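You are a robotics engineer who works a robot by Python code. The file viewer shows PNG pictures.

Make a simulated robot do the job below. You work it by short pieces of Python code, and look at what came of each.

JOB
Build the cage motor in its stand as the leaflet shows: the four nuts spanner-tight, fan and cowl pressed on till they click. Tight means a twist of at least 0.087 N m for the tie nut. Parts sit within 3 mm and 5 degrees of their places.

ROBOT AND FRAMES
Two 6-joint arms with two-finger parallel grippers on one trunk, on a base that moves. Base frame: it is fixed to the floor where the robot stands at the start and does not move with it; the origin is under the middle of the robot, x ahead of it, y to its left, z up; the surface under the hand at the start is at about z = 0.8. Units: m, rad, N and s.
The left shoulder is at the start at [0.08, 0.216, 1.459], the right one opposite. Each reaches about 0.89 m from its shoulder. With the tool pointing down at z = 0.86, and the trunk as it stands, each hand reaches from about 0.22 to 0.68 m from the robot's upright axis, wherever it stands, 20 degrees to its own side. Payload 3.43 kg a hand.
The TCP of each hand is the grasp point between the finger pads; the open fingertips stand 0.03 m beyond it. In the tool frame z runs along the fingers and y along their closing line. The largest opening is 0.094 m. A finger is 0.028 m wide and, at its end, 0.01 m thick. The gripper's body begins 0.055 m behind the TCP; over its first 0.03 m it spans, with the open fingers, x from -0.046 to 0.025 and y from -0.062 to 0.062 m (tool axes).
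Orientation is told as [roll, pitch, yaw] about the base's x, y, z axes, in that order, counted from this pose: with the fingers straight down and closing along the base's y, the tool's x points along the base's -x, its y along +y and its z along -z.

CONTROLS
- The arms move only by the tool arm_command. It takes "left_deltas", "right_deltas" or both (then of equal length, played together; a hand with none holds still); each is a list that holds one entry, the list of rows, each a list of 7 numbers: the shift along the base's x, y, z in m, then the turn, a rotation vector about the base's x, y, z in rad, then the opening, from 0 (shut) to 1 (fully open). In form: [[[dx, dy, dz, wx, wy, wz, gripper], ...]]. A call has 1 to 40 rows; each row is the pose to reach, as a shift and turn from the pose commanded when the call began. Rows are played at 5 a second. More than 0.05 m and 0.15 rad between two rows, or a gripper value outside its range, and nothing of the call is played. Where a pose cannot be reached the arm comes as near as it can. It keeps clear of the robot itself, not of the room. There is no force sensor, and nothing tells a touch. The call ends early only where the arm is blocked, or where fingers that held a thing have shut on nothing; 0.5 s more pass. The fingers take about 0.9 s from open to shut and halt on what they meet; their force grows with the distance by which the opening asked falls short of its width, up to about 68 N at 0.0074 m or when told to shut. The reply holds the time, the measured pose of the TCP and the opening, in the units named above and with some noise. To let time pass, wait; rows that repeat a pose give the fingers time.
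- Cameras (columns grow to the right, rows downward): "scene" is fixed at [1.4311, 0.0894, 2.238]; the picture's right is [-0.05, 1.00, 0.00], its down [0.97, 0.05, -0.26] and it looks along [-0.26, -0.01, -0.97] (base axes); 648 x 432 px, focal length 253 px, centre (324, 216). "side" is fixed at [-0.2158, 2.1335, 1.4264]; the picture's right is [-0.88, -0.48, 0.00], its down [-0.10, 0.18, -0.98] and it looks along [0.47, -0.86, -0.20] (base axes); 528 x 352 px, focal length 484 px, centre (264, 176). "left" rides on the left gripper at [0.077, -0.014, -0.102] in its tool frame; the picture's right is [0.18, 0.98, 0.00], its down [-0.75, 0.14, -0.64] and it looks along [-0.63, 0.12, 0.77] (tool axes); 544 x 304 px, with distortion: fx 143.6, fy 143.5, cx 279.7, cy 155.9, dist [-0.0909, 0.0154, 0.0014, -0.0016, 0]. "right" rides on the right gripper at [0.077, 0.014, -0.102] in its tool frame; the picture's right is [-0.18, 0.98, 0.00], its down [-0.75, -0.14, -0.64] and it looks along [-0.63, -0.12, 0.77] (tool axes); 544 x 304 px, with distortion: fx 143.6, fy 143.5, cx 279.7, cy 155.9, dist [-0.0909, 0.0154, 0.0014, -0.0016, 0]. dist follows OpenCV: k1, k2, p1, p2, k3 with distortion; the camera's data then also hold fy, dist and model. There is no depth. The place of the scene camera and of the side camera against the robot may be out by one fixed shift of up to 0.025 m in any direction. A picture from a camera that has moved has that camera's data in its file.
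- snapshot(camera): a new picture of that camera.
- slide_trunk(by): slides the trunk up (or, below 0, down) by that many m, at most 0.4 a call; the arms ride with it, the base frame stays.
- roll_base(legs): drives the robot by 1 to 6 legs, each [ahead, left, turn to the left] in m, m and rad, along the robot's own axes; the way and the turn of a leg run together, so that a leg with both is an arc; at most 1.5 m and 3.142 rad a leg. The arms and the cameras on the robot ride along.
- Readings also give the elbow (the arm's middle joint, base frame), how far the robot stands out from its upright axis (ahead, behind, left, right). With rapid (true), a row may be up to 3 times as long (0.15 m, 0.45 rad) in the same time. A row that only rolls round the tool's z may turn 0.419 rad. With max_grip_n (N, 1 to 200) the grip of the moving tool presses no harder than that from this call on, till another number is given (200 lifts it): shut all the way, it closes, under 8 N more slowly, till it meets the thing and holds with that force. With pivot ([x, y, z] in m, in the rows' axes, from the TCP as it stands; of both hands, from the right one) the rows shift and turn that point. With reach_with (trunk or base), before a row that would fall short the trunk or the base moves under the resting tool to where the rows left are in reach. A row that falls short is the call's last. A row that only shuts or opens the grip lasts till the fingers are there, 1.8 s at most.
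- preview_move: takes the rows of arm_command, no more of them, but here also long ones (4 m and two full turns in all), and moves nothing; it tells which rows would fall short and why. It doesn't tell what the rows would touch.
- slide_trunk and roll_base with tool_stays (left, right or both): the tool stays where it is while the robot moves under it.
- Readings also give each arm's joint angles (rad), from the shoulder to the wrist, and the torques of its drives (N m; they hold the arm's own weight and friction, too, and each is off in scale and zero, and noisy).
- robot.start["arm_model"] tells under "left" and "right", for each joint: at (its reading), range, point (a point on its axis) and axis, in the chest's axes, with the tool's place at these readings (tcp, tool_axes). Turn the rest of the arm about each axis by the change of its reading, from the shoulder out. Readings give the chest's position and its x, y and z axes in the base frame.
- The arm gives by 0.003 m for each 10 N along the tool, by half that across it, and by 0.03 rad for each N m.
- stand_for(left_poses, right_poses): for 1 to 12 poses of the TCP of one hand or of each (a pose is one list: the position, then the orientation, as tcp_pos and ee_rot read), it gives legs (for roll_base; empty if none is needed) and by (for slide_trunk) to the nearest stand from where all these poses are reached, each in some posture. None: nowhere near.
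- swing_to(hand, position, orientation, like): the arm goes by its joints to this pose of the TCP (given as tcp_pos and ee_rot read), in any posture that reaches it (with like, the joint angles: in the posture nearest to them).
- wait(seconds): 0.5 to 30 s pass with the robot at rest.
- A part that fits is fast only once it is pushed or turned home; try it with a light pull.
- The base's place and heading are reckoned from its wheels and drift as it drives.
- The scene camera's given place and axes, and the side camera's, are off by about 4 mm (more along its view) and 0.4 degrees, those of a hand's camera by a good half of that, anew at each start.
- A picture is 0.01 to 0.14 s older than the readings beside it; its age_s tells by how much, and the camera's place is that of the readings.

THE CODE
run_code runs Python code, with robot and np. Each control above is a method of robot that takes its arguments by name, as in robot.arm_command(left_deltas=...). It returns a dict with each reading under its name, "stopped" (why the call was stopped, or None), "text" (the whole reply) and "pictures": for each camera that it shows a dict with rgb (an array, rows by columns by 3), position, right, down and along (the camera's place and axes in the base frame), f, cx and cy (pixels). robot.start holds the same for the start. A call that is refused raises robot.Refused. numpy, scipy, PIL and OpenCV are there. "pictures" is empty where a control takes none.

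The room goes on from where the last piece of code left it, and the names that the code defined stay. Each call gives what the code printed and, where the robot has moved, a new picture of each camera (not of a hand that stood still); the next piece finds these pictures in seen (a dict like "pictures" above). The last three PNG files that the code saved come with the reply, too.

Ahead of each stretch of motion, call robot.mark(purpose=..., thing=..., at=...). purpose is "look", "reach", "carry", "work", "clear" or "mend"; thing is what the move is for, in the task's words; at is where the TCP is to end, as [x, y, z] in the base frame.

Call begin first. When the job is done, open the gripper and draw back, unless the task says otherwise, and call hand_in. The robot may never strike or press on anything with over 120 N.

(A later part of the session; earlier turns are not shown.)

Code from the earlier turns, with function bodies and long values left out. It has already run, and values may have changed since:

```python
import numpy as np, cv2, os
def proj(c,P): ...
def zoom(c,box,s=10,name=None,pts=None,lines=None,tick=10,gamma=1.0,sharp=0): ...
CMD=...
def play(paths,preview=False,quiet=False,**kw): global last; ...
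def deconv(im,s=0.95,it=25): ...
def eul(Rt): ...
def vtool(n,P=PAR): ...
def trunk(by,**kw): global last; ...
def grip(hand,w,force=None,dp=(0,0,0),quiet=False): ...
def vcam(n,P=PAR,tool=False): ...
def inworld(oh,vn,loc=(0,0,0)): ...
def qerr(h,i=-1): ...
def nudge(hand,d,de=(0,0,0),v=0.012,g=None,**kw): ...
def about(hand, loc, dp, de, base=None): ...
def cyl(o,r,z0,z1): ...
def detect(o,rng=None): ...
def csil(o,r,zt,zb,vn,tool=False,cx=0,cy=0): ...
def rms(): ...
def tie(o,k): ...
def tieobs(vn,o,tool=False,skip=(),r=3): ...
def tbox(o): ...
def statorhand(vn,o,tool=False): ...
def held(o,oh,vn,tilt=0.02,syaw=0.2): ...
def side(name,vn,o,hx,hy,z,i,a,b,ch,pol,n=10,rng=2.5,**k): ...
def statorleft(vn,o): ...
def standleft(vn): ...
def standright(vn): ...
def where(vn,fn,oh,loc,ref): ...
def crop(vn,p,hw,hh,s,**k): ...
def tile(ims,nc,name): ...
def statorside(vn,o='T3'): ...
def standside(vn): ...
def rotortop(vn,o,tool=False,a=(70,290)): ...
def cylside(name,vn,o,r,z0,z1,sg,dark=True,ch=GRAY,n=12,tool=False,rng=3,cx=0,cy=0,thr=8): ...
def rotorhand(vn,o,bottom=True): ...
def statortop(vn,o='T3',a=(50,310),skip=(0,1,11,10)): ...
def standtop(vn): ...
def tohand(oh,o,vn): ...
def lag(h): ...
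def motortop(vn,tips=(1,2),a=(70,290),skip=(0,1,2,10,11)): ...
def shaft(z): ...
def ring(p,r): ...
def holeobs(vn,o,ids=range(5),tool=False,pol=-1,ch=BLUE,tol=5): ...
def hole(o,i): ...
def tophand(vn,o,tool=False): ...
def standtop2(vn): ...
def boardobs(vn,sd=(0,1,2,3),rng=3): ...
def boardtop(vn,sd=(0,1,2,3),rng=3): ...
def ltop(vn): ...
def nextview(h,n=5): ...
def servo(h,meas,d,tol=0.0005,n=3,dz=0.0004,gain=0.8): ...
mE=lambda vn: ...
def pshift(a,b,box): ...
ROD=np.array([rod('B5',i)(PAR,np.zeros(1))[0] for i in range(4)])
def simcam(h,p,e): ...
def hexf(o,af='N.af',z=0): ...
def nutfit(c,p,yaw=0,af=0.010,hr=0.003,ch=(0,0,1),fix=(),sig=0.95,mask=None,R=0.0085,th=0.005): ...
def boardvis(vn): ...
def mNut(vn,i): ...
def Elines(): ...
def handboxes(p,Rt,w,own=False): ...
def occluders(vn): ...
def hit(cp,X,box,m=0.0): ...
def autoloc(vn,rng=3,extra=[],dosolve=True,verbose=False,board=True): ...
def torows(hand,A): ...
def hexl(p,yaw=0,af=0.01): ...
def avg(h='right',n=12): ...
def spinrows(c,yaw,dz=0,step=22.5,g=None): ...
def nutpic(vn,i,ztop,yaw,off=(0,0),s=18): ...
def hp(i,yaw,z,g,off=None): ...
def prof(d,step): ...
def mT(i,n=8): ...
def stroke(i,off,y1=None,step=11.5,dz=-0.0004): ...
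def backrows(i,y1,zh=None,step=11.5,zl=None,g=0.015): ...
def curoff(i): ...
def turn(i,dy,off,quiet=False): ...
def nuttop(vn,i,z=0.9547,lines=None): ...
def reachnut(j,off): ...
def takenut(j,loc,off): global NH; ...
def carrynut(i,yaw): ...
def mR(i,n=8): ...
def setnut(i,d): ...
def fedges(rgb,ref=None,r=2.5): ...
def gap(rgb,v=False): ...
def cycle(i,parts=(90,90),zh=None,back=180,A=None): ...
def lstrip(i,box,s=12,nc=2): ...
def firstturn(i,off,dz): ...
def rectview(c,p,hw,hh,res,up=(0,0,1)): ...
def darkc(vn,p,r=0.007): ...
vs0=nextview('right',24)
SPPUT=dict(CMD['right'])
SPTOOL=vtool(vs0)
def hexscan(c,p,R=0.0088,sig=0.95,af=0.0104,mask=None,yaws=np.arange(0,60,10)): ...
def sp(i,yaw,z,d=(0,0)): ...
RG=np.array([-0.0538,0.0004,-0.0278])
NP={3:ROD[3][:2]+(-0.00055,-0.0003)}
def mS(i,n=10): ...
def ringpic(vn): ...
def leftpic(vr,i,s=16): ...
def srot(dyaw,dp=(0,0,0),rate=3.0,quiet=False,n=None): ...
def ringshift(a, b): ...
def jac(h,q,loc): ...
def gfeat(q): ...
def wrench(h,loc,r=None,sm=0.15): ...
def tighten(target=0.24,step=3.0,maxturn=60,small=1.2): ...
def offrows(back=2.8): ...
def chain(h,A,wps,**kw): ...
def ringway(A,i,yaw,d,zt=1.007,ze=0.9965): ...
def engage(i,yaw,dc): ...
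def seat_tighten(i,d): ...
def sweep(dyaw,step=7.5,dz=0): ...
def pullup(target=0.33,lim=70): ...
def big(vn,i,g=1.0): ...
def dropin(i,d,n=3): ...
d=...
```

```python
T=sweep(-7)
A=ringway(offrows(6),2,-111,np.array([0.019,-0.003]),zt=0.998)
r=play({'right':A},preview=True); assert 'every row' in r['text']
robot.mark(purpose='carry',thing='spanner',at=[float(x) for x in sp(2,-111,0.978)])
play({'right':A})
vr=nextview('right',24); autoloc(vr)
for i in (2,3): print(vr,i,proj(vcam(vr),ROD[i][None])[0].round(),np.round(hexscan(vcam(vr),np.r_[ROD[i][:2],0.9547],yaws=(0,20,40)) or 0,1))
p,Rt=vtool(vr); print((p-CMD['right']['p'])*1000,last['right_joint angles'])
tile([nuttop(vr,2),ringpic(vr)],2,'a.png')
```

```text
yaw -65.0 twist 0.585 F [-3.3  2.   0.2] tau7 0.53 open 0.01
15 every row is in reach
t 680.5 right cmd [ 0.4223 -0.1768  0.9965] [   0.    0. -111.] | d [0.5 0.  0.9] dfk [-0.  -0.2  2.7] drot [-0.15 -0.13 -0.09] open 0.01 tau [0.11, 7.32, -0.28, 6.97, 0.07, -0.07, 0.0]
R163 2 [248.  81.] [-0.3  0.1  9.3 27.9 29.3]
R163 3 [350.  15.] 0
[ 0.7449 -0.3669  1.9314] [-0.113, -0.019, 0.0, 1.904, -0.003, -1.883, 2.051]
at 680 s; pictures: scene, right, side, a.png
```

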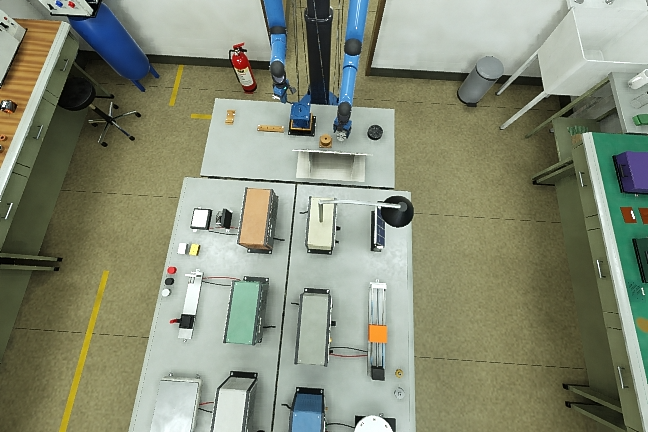

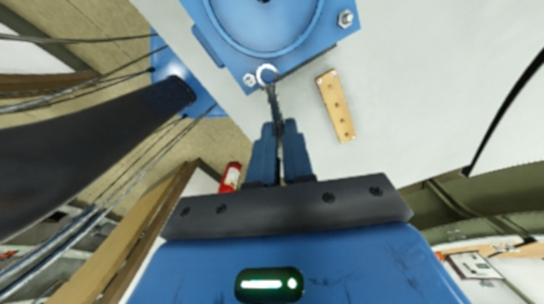

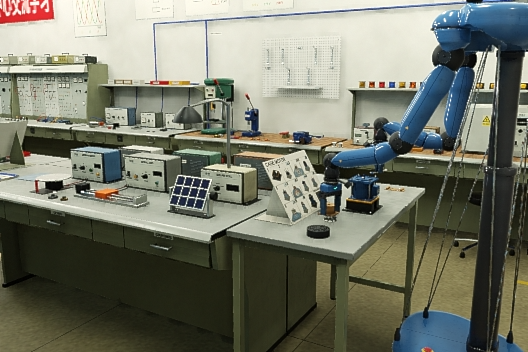

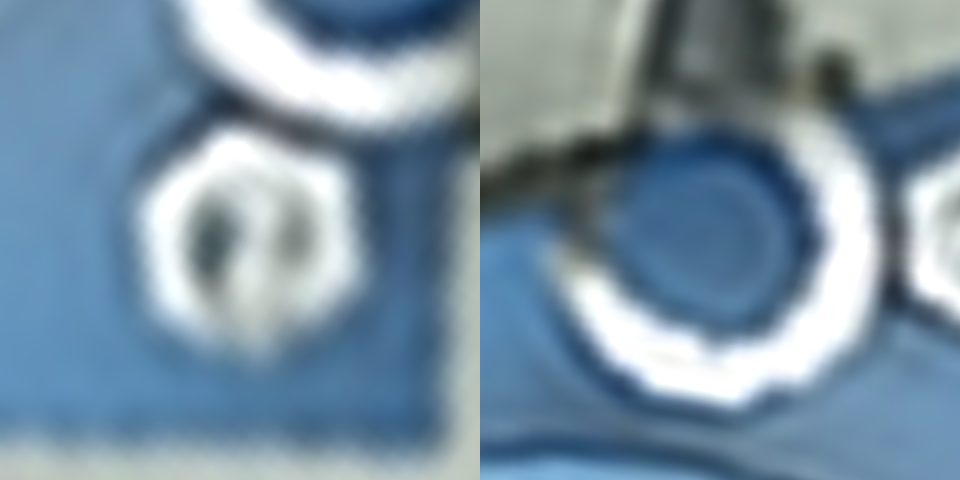

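```python
NP[2]=ROD[2][:2]+(-0.0003,-0.0002); RG[:2]=(-0.0538,0.0002)
vr,d,w=engage(2,-109.5,(0.0005,0.0003))
```

```text
t 682.3 right cmd [ 0.4049 -0.1741  0.9825] [   0.     0.  -109.5] | d [-0.2  0.4  1.6] dfk [-0.5  0.4  2.1] drot [-0.16 -0.08 -0.15] open 0.01 tau [-0.33, 6.21, -0.23, 7.52, 0.0, -0.13, 0.07]
R164 ring - nut [0.59 0.38 6.43] tcp-cmd [ 1.08 -0.09  1.62] tool [   0.13   -0.2  -109.66]
t 683.3 right cmd [ 0.4045 -0.1744  0.9783] [   0.     0.  -109.5] | d [-0.1 -0.7  0.8] dfk [-0.5  0.2  2.1] drot [-0.12 -0.02 -0.08] open 0.01 tau [-0.08, 6.53, -0.32, 7.23, -0.02, -0.03, 0.05]
R165 ring - nut [ 0.34 -0.35  2.49] tcp-cmd [ 1.26 -0.62  1.89] tool [   0.07   -0.21 -109.6 ]
F [ 0.1  -0.66  0.09  0.05 -0.03  0.03]
at 683 s; pictures: scene, right, side, a.png
```

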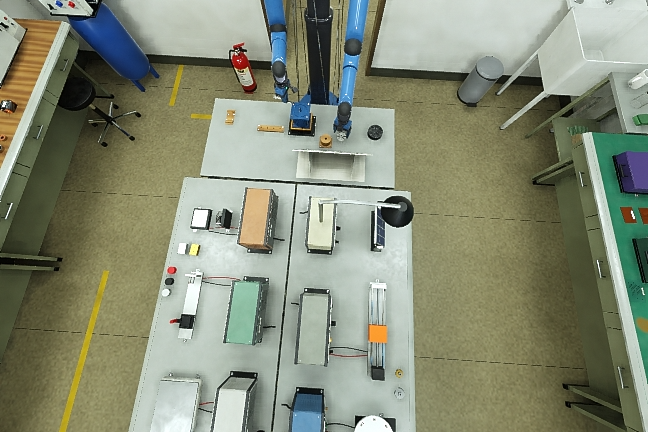

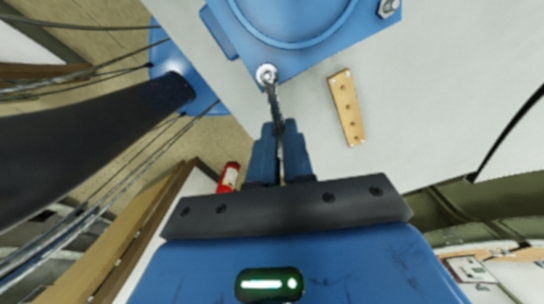

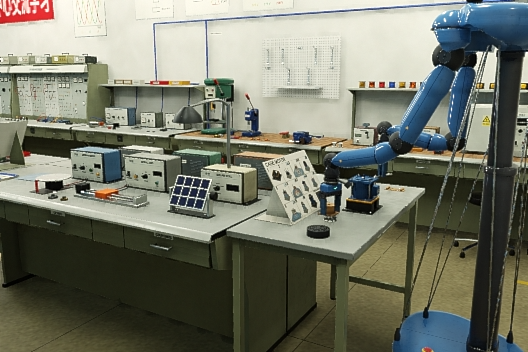

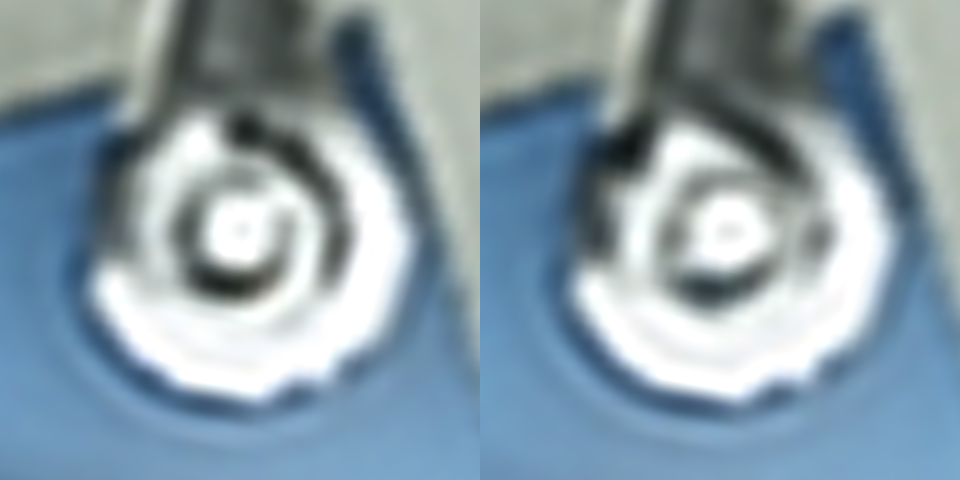

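```python
robot.mark(purpose='work',thing='nut',at=[float(x) for x in sp(2,-150,0.978)])
nudge('right',[0,0,-0.0018],v=0.012)
T=sweep(-13); vr,d=mS(2)
```

```text
t 683.9 right cmd [ 0.4045 -0.1744  0.9765] [   0.     0.  -109.5] | d [-0.6  0.1  2.8] dfk [-0.1 -0.1  3.3] drot [-0.16 -0.08 -0.09] open 0.01 tau [-0.14, 6.4, -0.11, 6.97, 0.0, -0.1, 0.06]
yaw -122.5 twist -0.038 F [-1.4 -2.   1.1] tau7 0.02 open 0.01
R166 ring - nut [-0.23 -0.15  0.76] tcp-cmd [ 0.67 -0.45  1.83] tool [   0.09   -0.08 -122.62]
at 685 s; pictures: scene, right, side
```

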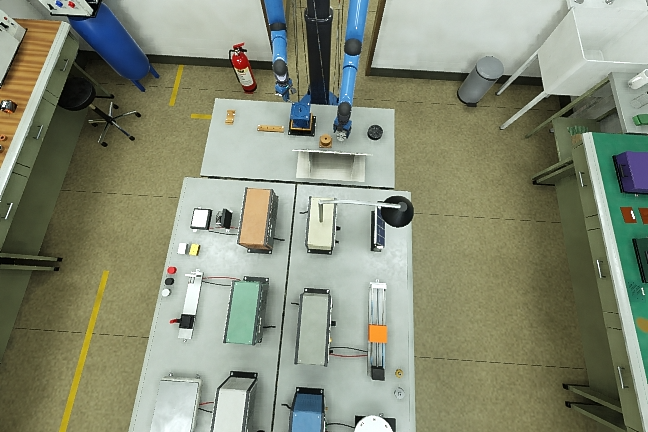

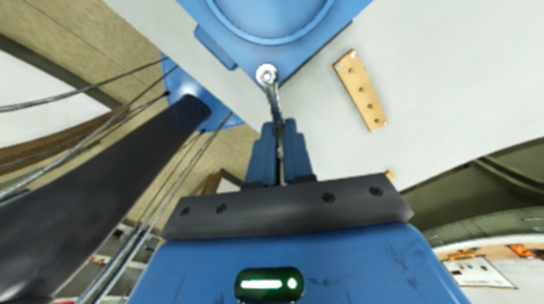

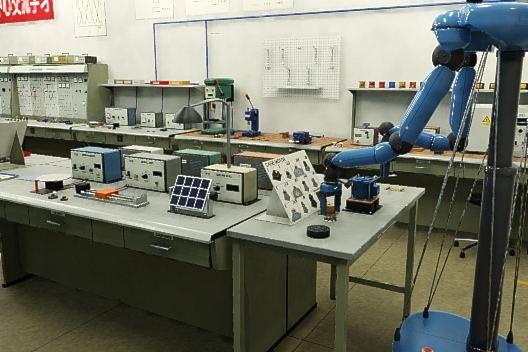

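```python
room=np.degrees(last["right joints allow a turn about the tool's z of"][0]); print(room)
T=sweep(-min(28,room/1.15-2)); vr,d=mS(2); print(np.degrees(last["right joints allow a turn about the tool's z of"][0]))
```

```text
39.99245410013146
yaw -150.5 twist -0.001 F [1.4 0.  0.7] tau7 0.11 open 0.01
R167 ring - nut [-0.53  0.32  1.11] tcp-cmd [ 0.68 -0.11  2.41] tool [   0.04   -0.32 -150.36]
10.026761414789405
at 686 s; pictures: scene, right, side
```

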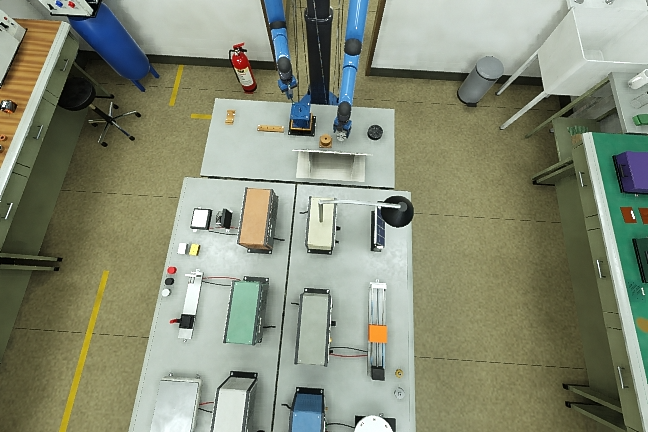

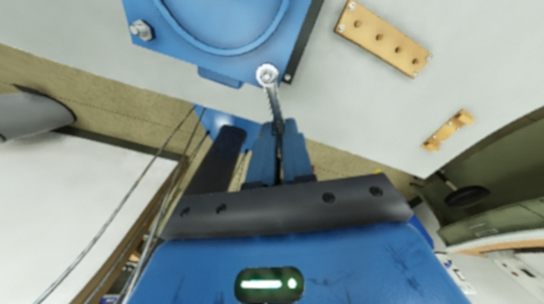

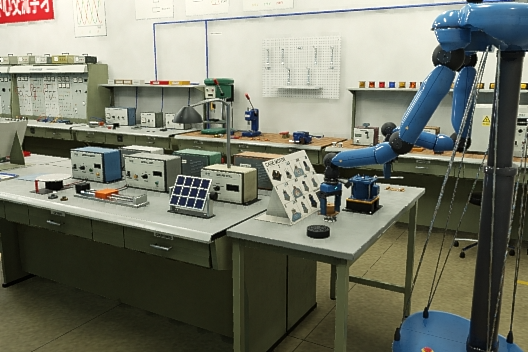

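```python
print('nut1',np.round(hexscan(vcam('R167'),np.r_[ROD[1][:2],0.9547],yaws=(0,20,40)) or 0,1))
def reset(i,yaw,back=4):
    A=offrows(back)[:-1]; c=dict(p=A[-1,:3],e=A[-1,3:6]); dy=yaw-c['e'][2]
    B=np.array([np.r_[np.concatenate(about('right',RG,np.array([0,0,-0.0025*t]),np.array([0,0,dy*t]),c)),0] for t in prof(dy,7.5)])
    play({'right':np.vstack([A,B])})
    v1,d=mS(i)
    nudge('right',[-0.5*d[0],-0.5*d[1],0.003-d[2]],v=0.012)
    vr,d=mS(i); w=wrench('right',RG); print('F',w.round(2)); tile([ringpic(v1),ringpic(vr)],2,'a.png'); return d
d=reset(2,-85.5); d=dropin(2,d,0)
if d[2]<0.0024:
    T=sweep(-20); T=pullup(0.36,42); vr,d=mS(2)
```

```text
nut1 [-0.2 -0.1  2.  13.5 16. ]
t 689.3 right cmd [ 0.4267 -0.1774  0.983 ] [  0.    0.  -85.5] | d [ 1.8 -1.   1.6] dfk [ 1.2 -0.5  1.2] drot [-0.18  0.1  -0.26] open 0.01 tau [0.27, 8.1, -0.21, 7.22, 0.06, -0.29, 0.1]
R168 ring - nut [ 1.39 -0.84  7.64] tcp-cmd [ 2.28 -1.22  2.23] tool [ -0.21  -0.1  -85.73]
t 690.8 right cmd [ 0.426  -0.177   0.9784] [  0.    0.  -85.5] | d [-0.2 -1.2  2. ] dfk [ 0.1 -0.2  0.5] drot [-0.13  0.11 -0.01] open 0.01 tau [0.04, 7.16, -0.2, 6.56, 0.11, -0.44, -0.03]
R169 ring - nut [-0.05 -0.28  3.2 ] tcp-cmd [ 1.66 -1.1   2.36] tool [ -0.16  -0.02 -85.57]
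F [-1.48 -0.91  0.9   0.13  0.01  0.01]
t 691.5 right cmd [ 0.426  -0.177   0.9757] [  0.    0.  -85.5] | d [-0.2 -0.9  3.4] dfk [0.4 0.5 2.4] drot [-0.1  -0.06 -0.13] open 0.01 tau [-1.71, 5.88, -0.03, 6.25, 0.64, -0.5, -0.03]
R170 ring - nut [-0.11 -0.2   1.7 ] tcp-cmd [ 1.45 -1.03  3.57] tool [ -0.01  -0.03 -85.65]
[-2.17  2.96 -1.93 -0.06 -0.03 -0.01]
yaw -105.5 twist -0.019 F [-2.5  4.4 -2. ] tau7 -0.15 open 0.01
yaw -115.5 twist 0.029 F [-3.   1.1 -1.4] tau7 -0.08 open 0.01
yaw -125.5 twist 0.023 F [-1.8  1.  -1. ] tau7 -0.02 open 0.01
yaw -135.5 twist 0.101 F [-2.9  1.7 -0.5] tau7 0.0 open 0.01
yaw -145.5 twist 0.150 F [-0.6  2.1 -3.9] tau7 0.11 open 0.01
yaw -155.5 twist 0.218 F [ 0.2  1.6 -1.7] tau7 0.22 open 0.01
R171 ring - nut [-0.5   0.18  1.  ] tcp-cmd [ 1.26 -0.7   2.91] tool [   0.23   -0.07 -155.31]
at 697 s; pictures: scene, right, side, a.png
```

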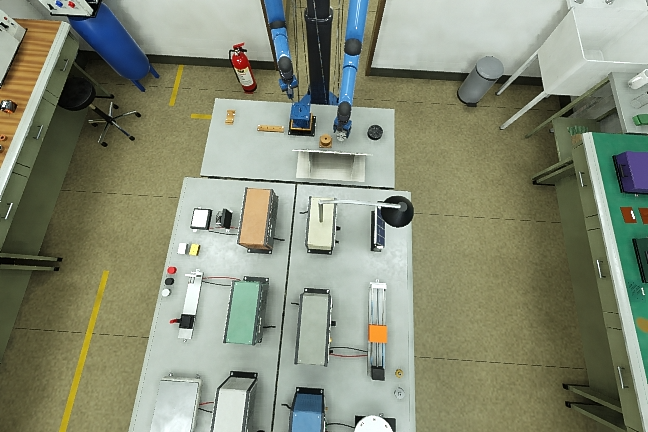

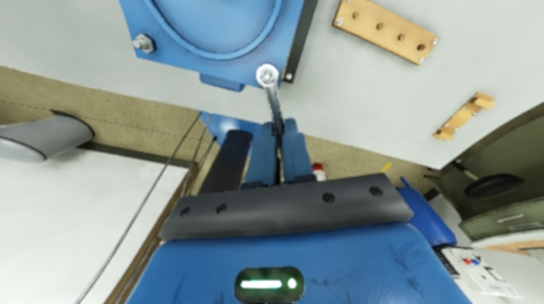

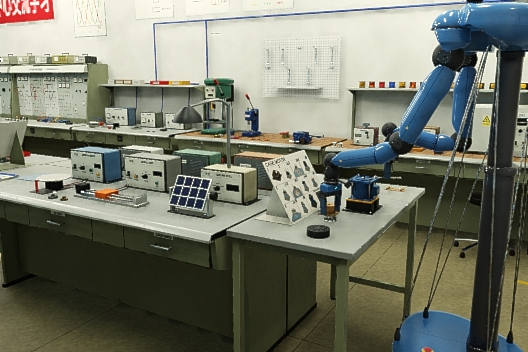

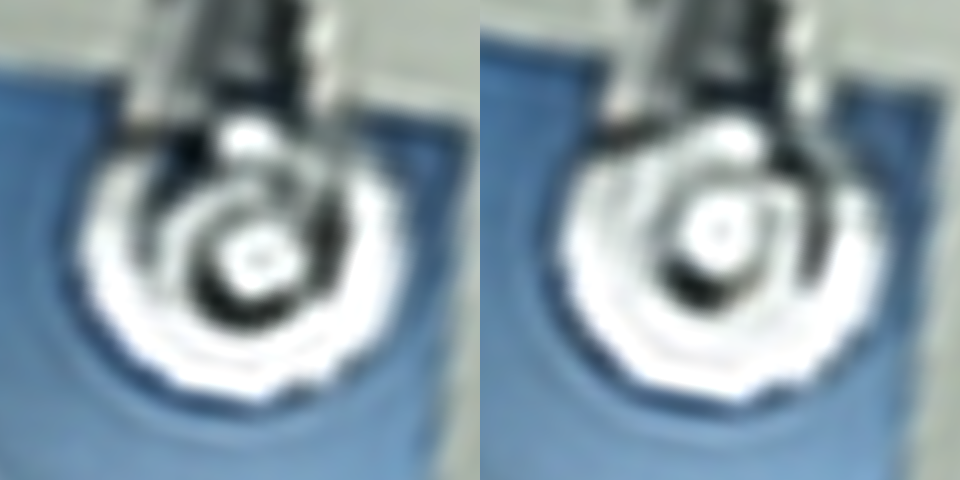

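```python
d=reset(2,-90.5,5); d=dropin(2,d,0)
if d[2]<0.0024:
    T=sweep(-24); T=pullup(0.35,20); vr,d=mS(2)
```

```text
t 699.9 right cmd [ 0.4213 -0.1771  0.9822] [  0.    0.  -90.5] | d [-1.9  0.5  3.2] dfk [-1.2 -0.8  1.8] drot [-0.   0.   0.2] open 0.01 tau [-0.5, 7.09, -0.17, 7.35, 0.0, -0.09, 0.11]
R172 ring - nut [-1.5   0.16  7.54] tcp-cmd [ 0.44 -0.67  2.88] tool [ -0.05  -0.   -90.28]
t 701.2 right cmd [ 0.422  -0.1772  0.9776] [  0.    0.  -90.5] | d [-0.7 -0.5  4.1] dfk [-0.9  0.2  5.5] drot [0.54 0.01 0.29] open 0.01 tau [-0.21, 6.54, -0.27, 5.48, -0.27, 0.15, 0.15]
R173 ring - nut [-0.69  0.2   5.97] tcp-cmd [ 0.58 -0.84  5.28] tool [ -0.13   0.6  -90.23]
F [ 1.16 -0.11 -4.92  0.   -0.   -0.02]
at 701 s; pictures: scene, right, side, a.png
```

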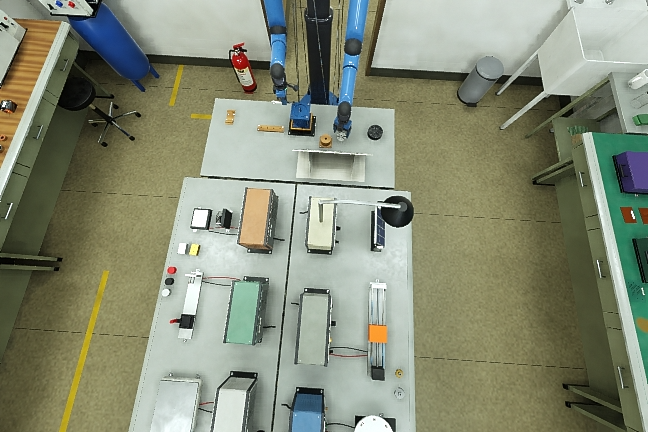

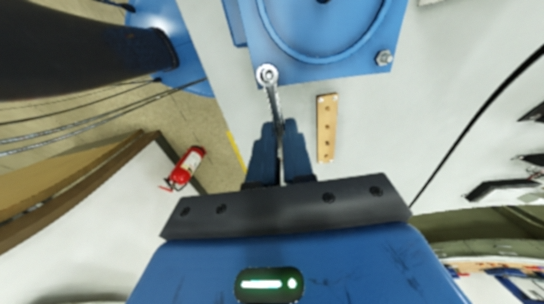

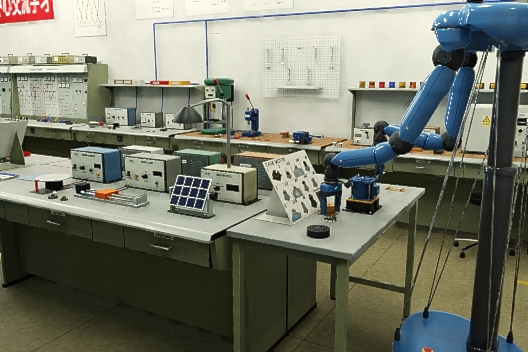

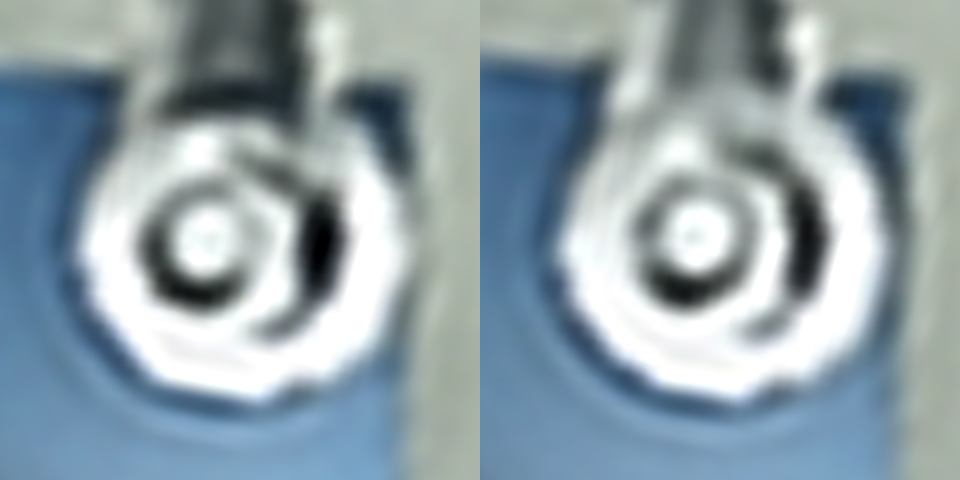

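```python
srot(-1,(0.0010,0,0.0009)); vr,d=mS(2); print(wrench('right',RG).round(2)); tile([ringpic(vr)],1,'a.png')
d=dropin(2,d,0)
if d[2]<0.0024:
    T=sweep(-23); T=pullup(0.35,20); vr,d=mS(2)
```

```text
t 702.1 right cmd [ 0.4221 -0.1772  0.9785] [  0.    0.  -91.5] | d [-1.7 -0.7  2.7] dfk [-1.1 -1.   3.6] drot [ 0.12 -0.1   0.03] open 0.01 tau [-0.05, 7.23, -0.22, 7.06, -0.06, -0.13, 0.04]
R174 ring - nut [ 0.29 -0.45  4.19] tcp-cmd [ 0.28 -1.24  3.1 ] tool [ -0.04   0.07 -91.48]
[-0.24 -0.87  0.32  0.04 -0.02  0.01]
t 703.0 right cmd [ 0.4221 -0.1772  0.9748] [  0.    0.  -91.5] | d [-0.8 -0.9  4.1] dfk [-1.5 -0.5  4.3] drot [ 0.19 -0.11  0.04] open 0.01 tau [-0.04, 6.69, -0.11, 6.21, 0.05, 0.15, 0.11]
R175 ring - nut [ 0.43 -0.19  1.26] tcp-cmd [ 0.43 -1.05  3.71] tool [  0.01   0.23 -91.44]
[ 0.89  0.02 -2.62  0.14 -0.02 -0.  ]
yaw -114.5 twist 0.424 F [ 0.   2.5 -3.4] tau7 0.44 open 0.01
R176 ring - nut [-0.74 -0.36  0.91] tcp-cmd [-0.08 -1.44  3.57] tool [   0.34    0.01 -113.5 ]
at 704 s; pictures: scene, right, side, a.png
```

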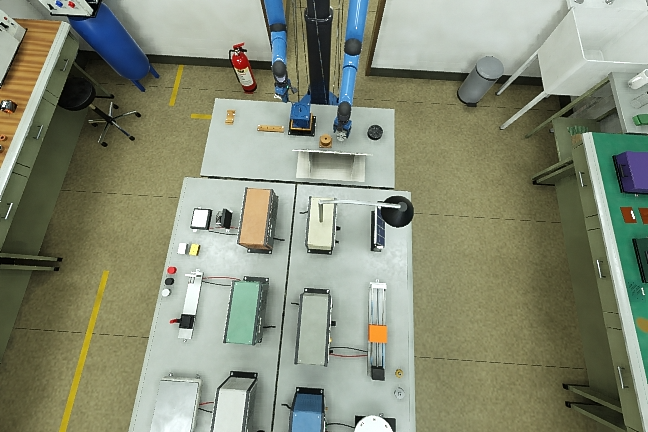

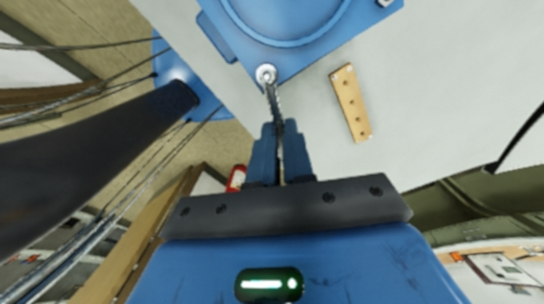

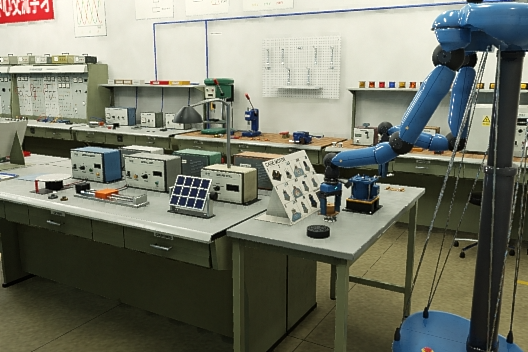

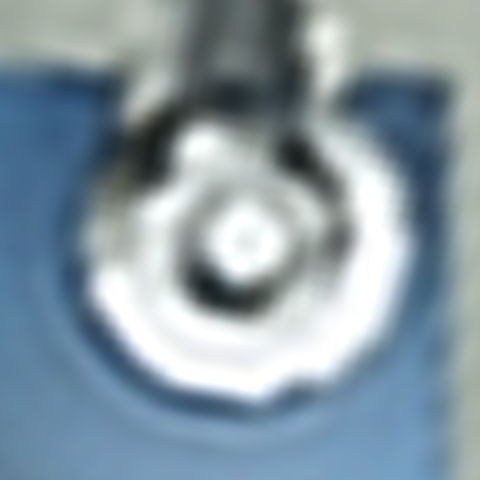

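```python
A=ringway(offrows(6),1,62,np.array([0.0004,-0.0003]),zt=1.007,ze=0.999)
A=chain('right',A,[(sp(1,62,0.9825,(0.0004,-0.0003)),None,None)],v=0.04)
r=play({'right':A},preview=True); assert 'every row' in r['text']
robot.mark(purpose='carry',thing='spanner',at=[float(x) for x in sp(1,62,0.978)])
play({'right':A})
v1,d=mS(1)
nudge('right',[-0.6*d[0],-0.6*d[1],0.0033-d[2]],v=0.012)
vr,d=mS(1); w=wrench('right',RG); print('F',w.round(2)); tile([ringpic(v1),ringpic(vr)],2,'a.png')
robot.mark(purpose='work',thing='nut',at=[float(x) for x in sp(1,50,0.978)])
d=dropin(1,d,0)
if d[2]<0.0024:
    T=sweep(-9); T=pullup(0.33,8); vr,d=mS(1)
```

```text
35 every row is in reach
t 711.7 right cmd [0.4507 0.0118 0.9825] [ 0.  0. 62.] | d [-0.4 -1.5  2.9] dfk [-0.5 -0.5  3. ] drot [-0.1  -0.06 -0.32] open 0.01 tau [-0.14, 11.22, -0.2, 7.54, -0.02, -0.15, 0.06]
R177 ring - nut [-0.27 -0.78  8.87] tcp-cmd [ 0.2  -2.3   3.71] tool [-0.02  0.17 61.76]
t 712.9 right cmd [0.4509 0.0123 0.9769] [ 0.  0. 62.] | d [-0.6 -0.5  5.7] dfk [-1.2  0.1  4.9] drot [-0.38  0.34  0.08] open 0.01 tau [0.48, 10.36, -0.25, 5.44, 0.11, 0.04, -0.02]
R178 ring - nut [-0.39 -0.76  5.85] tcp-cmd [-0.23 -2.44  5.87] tool [ 0.15  0.58 62.14]
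F [ 0.76 -0.7  -3.61  0.15  0.13  0.04]
at 713 s; pictures: scene, right, side, a.png
```

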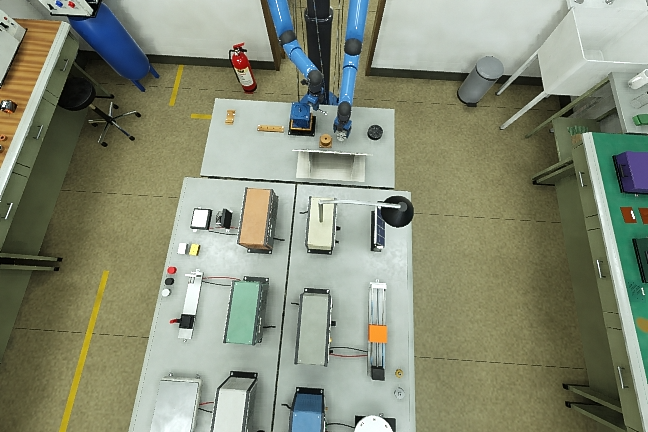

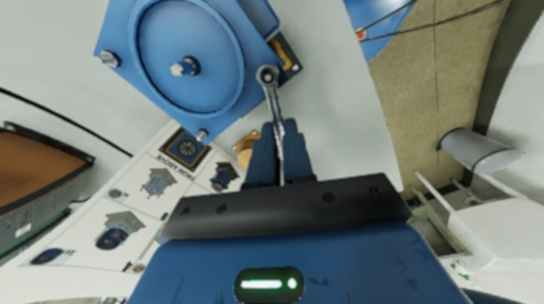

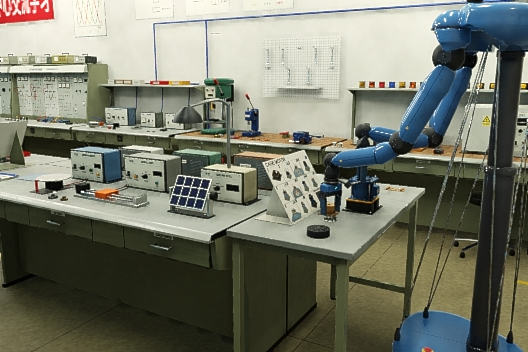

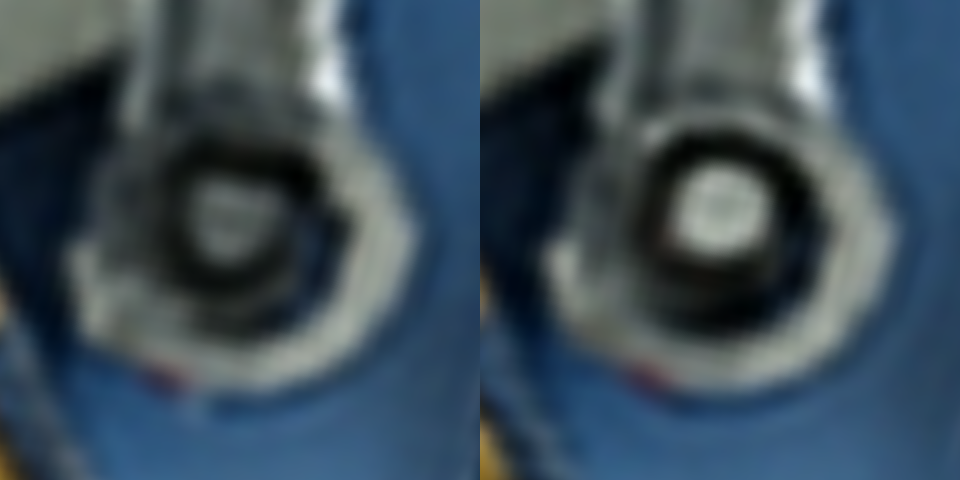

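```python
srot(0,(0.0005,0.0010,0.0010)); vr,d=mS(1); print(wrench('right',RG).round(2)); tile([ringpic(vr)],1,'a.png')
d=dropin(1,d,0)
if d[2]<0.0024:
    T=sweep(-9); T=pullup(0.33,8); vr,d=mS(1)
```

```text
t 713.4 right cmd [0.4514 0.0133 0.9779] [ 0.  0. 62.] | d [-0.8 -1.2  4.4] dfk [-1.2 -0.5  3.8] drot [-0.37  0.26 -0.05] open 0.01 tau [-0.6, 10.14, -0.16, 5.99, 0.19, 0.61, 0.04]
R179 ring - nut [-0.31 -0.36  5.85] tcp-cmd [-0.58 -3.07  4.86] tool [ 0.11  0.59 62.04]
[ 1.52  1.64 -4.85 -0.07 -0.06  0.01]
at 713 s; pictures: scene, side, a.png
```

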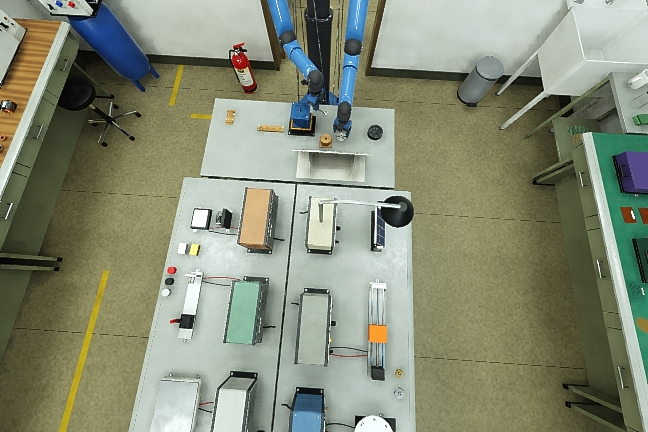

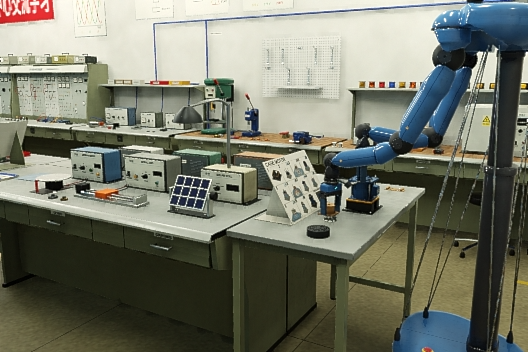

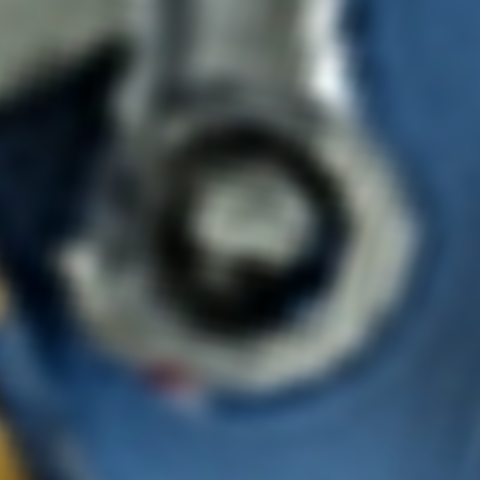

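```python
srot(2.5,(0,0,0.0007)); vr,d=mS(1); print(wrench('right',RG).round(2)); tile([ringpic(vr)],1,'a.png')
if d[2]<0.0048 and wrench('right',RG)[2]>-2: d[2]=min(d[2],0.0042); d=dropin(1,d,0)
if d[2]<0.0024:
    T=sweep(-11.5); T=pullup(0.33,8); vr,d=mS(1)
```

```text
t 714.3 right cmd [0.4493 0.0143 0.9786] [ 0.   0.  64.5] | d [-0.4 -1.   2.4] dfk [-1.  -1.2  1.3] drot [-0.09  0.15  0.02] open 0.01 tau [0.2, 12.03, -0.27, 6.9, -0.07, -0.4, 0.02]
R180 ring - nut [0.09 0.5  3.43] tcp-cmd [-0.29 -2.35  2.09] tool [ 0.16  0.21 64.59]
[-0.06 -0.74  2.3   0.07  0.08  0.04]
t 715.3 right cmd [0.4493 0.0143 0.9757] [ 0.   0.  64.5] | d [-1.4 -0.1  1.5] dfk [ 0.1 -1.8  2.2] drot [-0.22  0.13 -0.12] open 0.01 tau [-0.13, 11.73, -0.25, 7.05, -0.04, -0.03, 0.03]
R181 ring - nut [-0.16  0.31  1.59] tcp-cmd [-0.45 -2.53  3.09] tool [ 0.05  0.32 64.44]
[ 0.68  0.22  0.8  -0.    0.    0.02]
yaw 53.0 twist 0.266 F [ 1.5  1.9 -0.2] tau7 0.34 open 0.01
yaw 49.0 twist 0.265 F [ 1.4 -0.4  0.7] tau7 0.27 open 0.01
yaw 45.0 twist 0.357 F [0.  1.3 0.1] tau7 0.48 open 0.01
R182 ring - nut [-0.2   0.93  1.29] tcp-cmd [-1.18 -1.73  3.45] tool [ 0.28 -0.39 45.79]
at 718 s; pictures: scene, right, side, a.png
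```

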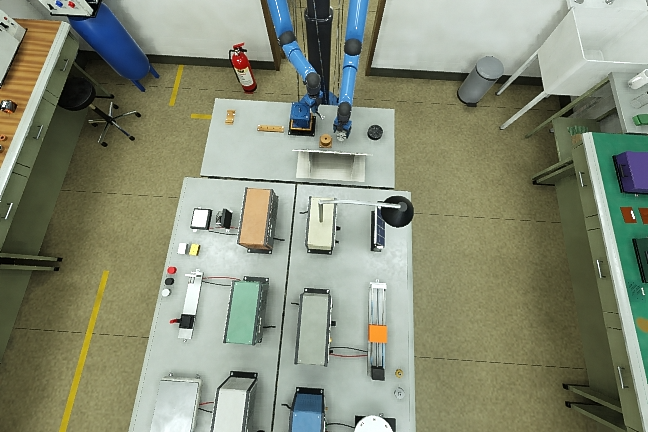

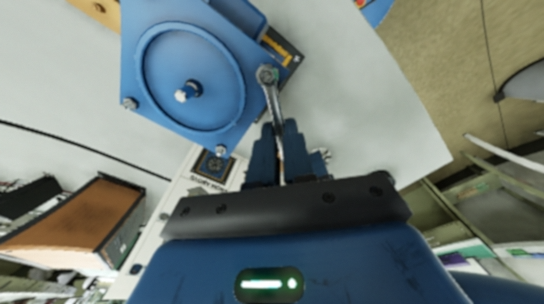

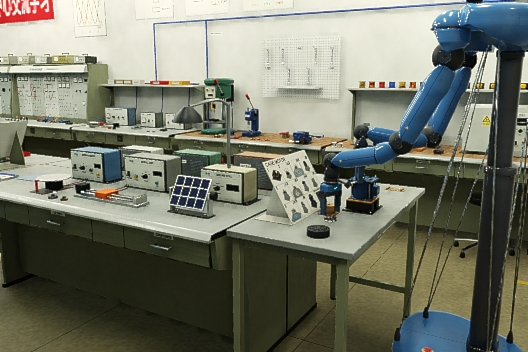

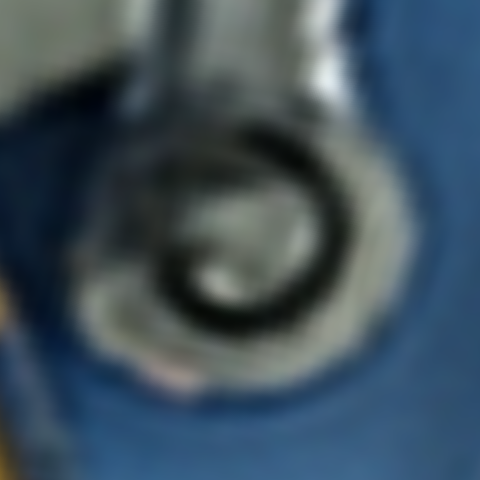

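```python
A=offrows(6); t=SPPUT['p']
A=chain('right',A,[(np.r_[A[-1,:2],1.010],None,None),((0.44,-0.26,1.010),(0,0,15),None),(t+[0,0,0.05],(0,0,-1.9),None),(t+[0,0,0.006],None,None)],v=0.16,w=38,blend=0.012)
print(A[4:9,:3].round(4).tolist())
r=play({'right':A},preview=True); assert 'every row' in r['text']
robot.mark(purpose='carry',thing='spanner',at=[float(x) for x in t])
play({'right':A})
vr=nextview('right',12); boardvis(vr); p,Rt=vtool(vr); print((p-SPTOOL[0])*1000,eul(Rt))
tile([zoom(vcam(v),(230,50,320,150),6) for v in (vs0,vr)],2,'a.png')
```

```text
[[0.46, 0.0076, 0.9937], [0.46, 0.0074, 0.9999], [0.4593, -0.0015, 1.0098], [0.4571, -0.0313, 1.01], [0.4547, -0.0628, 1.01]]
28 every row is in reach
t 723.6 right cmd [ 0.4198 -0.5553  0.8445] [ 0.   0.  -1.9] | d [-3.5 -0.3  2. ] dfk [-2.4 -1.2  1.6] drot [-0.15 -0.01  0.11] open 0.01 tau [-0.18, 14.05, -0.1, 6.5, 0.03, -0.27, 0.05]
[-3.2216 -1.0014  6.9406] [-0.0969 -0.0086 -1.7223]
at 724 s; pictures: scene, right, side, a.png
```

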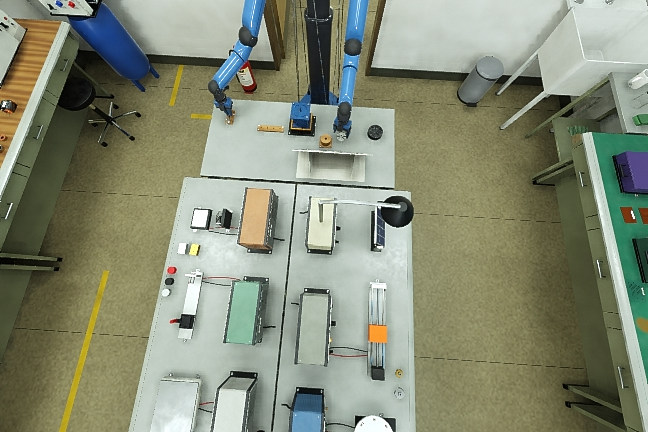

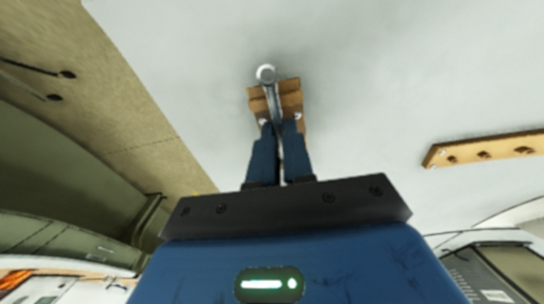

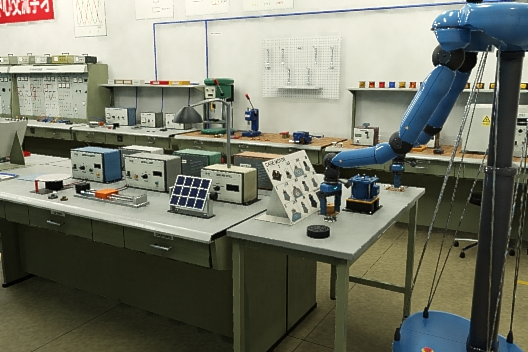

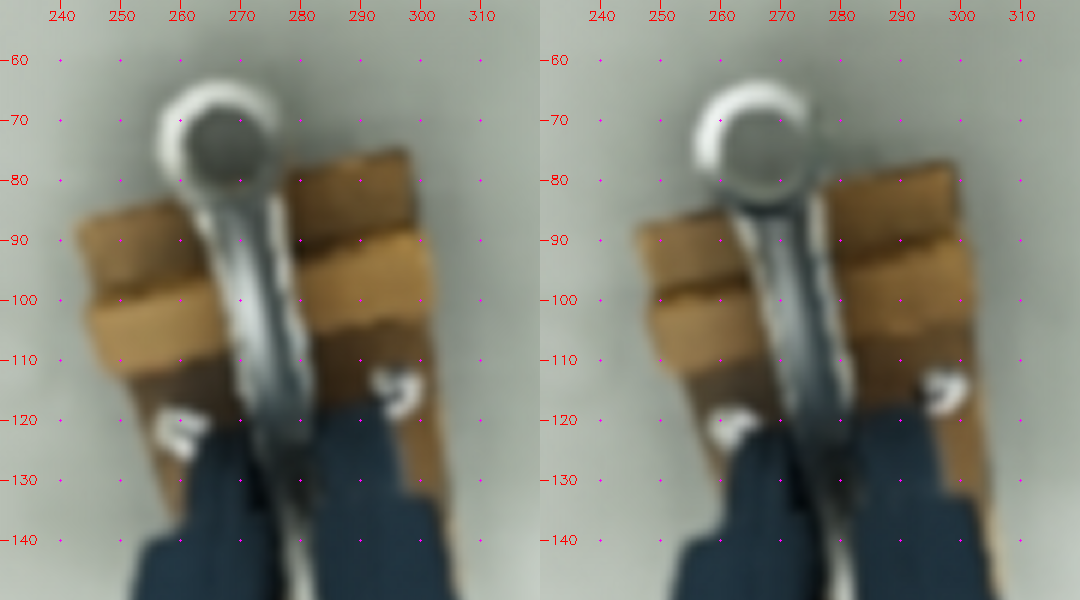

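```python
nudge('right',[0.002,0.0008,-0.0073],v=0.02); print(wrench('right',np.array([0,0,-0.024])).round(1))
robot.mark(purpose='clear',thing='spanner',at=[0.46,-0.275,0.94])
grip('right',0.028)
vr=nextview('right',6); zoom(vcam(vr),(230,50,330,190),6,'a.png')
AX=np.array([0.4686,-0.0816])
for p,e in [((0.45,-0.281,1.0195),(0,0,0)),((0.46,-0.275,0.96),(0,0,25)),((0.46,-0.275,0.94),(0,0,30)),((0.45,-0.275,0.94),(0,0,25)),((0.46,-0.275,0.92),(0,0,32))]:
    c=simcam('right',p,e); X=np.array([np.r_[AX,0.955],np.r_[AX+[.046,0],0.95],np.r_[AX-[.046,0],0.95],np.r_[AX-[.046,0],0.985]]); print(p,e,c['position'].round(3),proj(c,X).round(0).tolist(),'px/mm z',np.linalg.norm(proj(c,X+[0,0,.001])-proj(c,X),axis=1).round(2))
vl=nextview('left',20); c=vcam(vl); c['rgb']=deconv(c['rgb'],it=20); zoom(c,(238,85,318,155),12,'b.png',gamma=1.4); print(vl)
```

```text
t 724.7 right cmd [ 0.4218 -0.5545  0.8372] [ 0.   0.  -1.9] | d [-1.3 -0.2  2.8] dfk [-2.8 -0.4  3.8] drot [-0.23 -0.4   0.02] open 0.01 tau [-1.09, 13.64, -0.25, 4.99, 0.18, -0.16, 0.07]
[ 1.5  1.1 -3.2 -0.1  0.1 -0. ]
t 725.7 right cmd [ 0.4218 -0.5545  0.8372] [ 0.   0.  -1.9] | d [-2.3  0.4  1.4] dfk [-2.8  0.9  2.1] drot [0.23 0.24 0.07] open 0.0274 tau [-0.28, 15.28, -0.15, 5.86, 0.0, -0.29, 0.08]
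(0.45, -0.281, 1.0195) (0, 0, 0) [ 0.378 -0.268  1.114] [[442.0, 107.0], [423.0, 136.0], [460.0, 63.0], [510.0, 64.0]] px/mm z [0.77 0.63 1.03 2.13]
(0.46, -0.275, 0.96) (0, 0, 25) [ 0.39  -0.294  1.054] [[431.0, 184.0], [401.0, 202.0], [464.0, 154.0], [510.0, 179.0]] px/mm z [0.89 0.73 1.12 2.15]
(0.46, -0.275, 0.94) (0, 0, 30) [ 0.392 -0.3    1.034] [[431.0, 206.0], [398.0, 220.0], [468.0, 179.0], [520.0, 213.0]] px/mm z [0.98 0.79 1.26 2.74]
(0.45, -0.275, 0.94) (0, 0, 25) [ 0.38  -0.294  1.034] [[437.0, 203.0], [404.0, 218.0], [474.0, 174.0], [534.0, 209.0]] px/mm z [1.01 0.81 1.34 3.22]
(0.46, -0.275, 0.92) (0, 0, 32) [ 0.393 -0.302  1.014] [[438.0, 225.0], [401.0, 237.0], [483.0, 200.0], [566.0, 251.0]] px/mm z [1.14 0.89 1.63 5.11]
L90
at 726 s; pictures: scene, right, side, a.png, b.png
```

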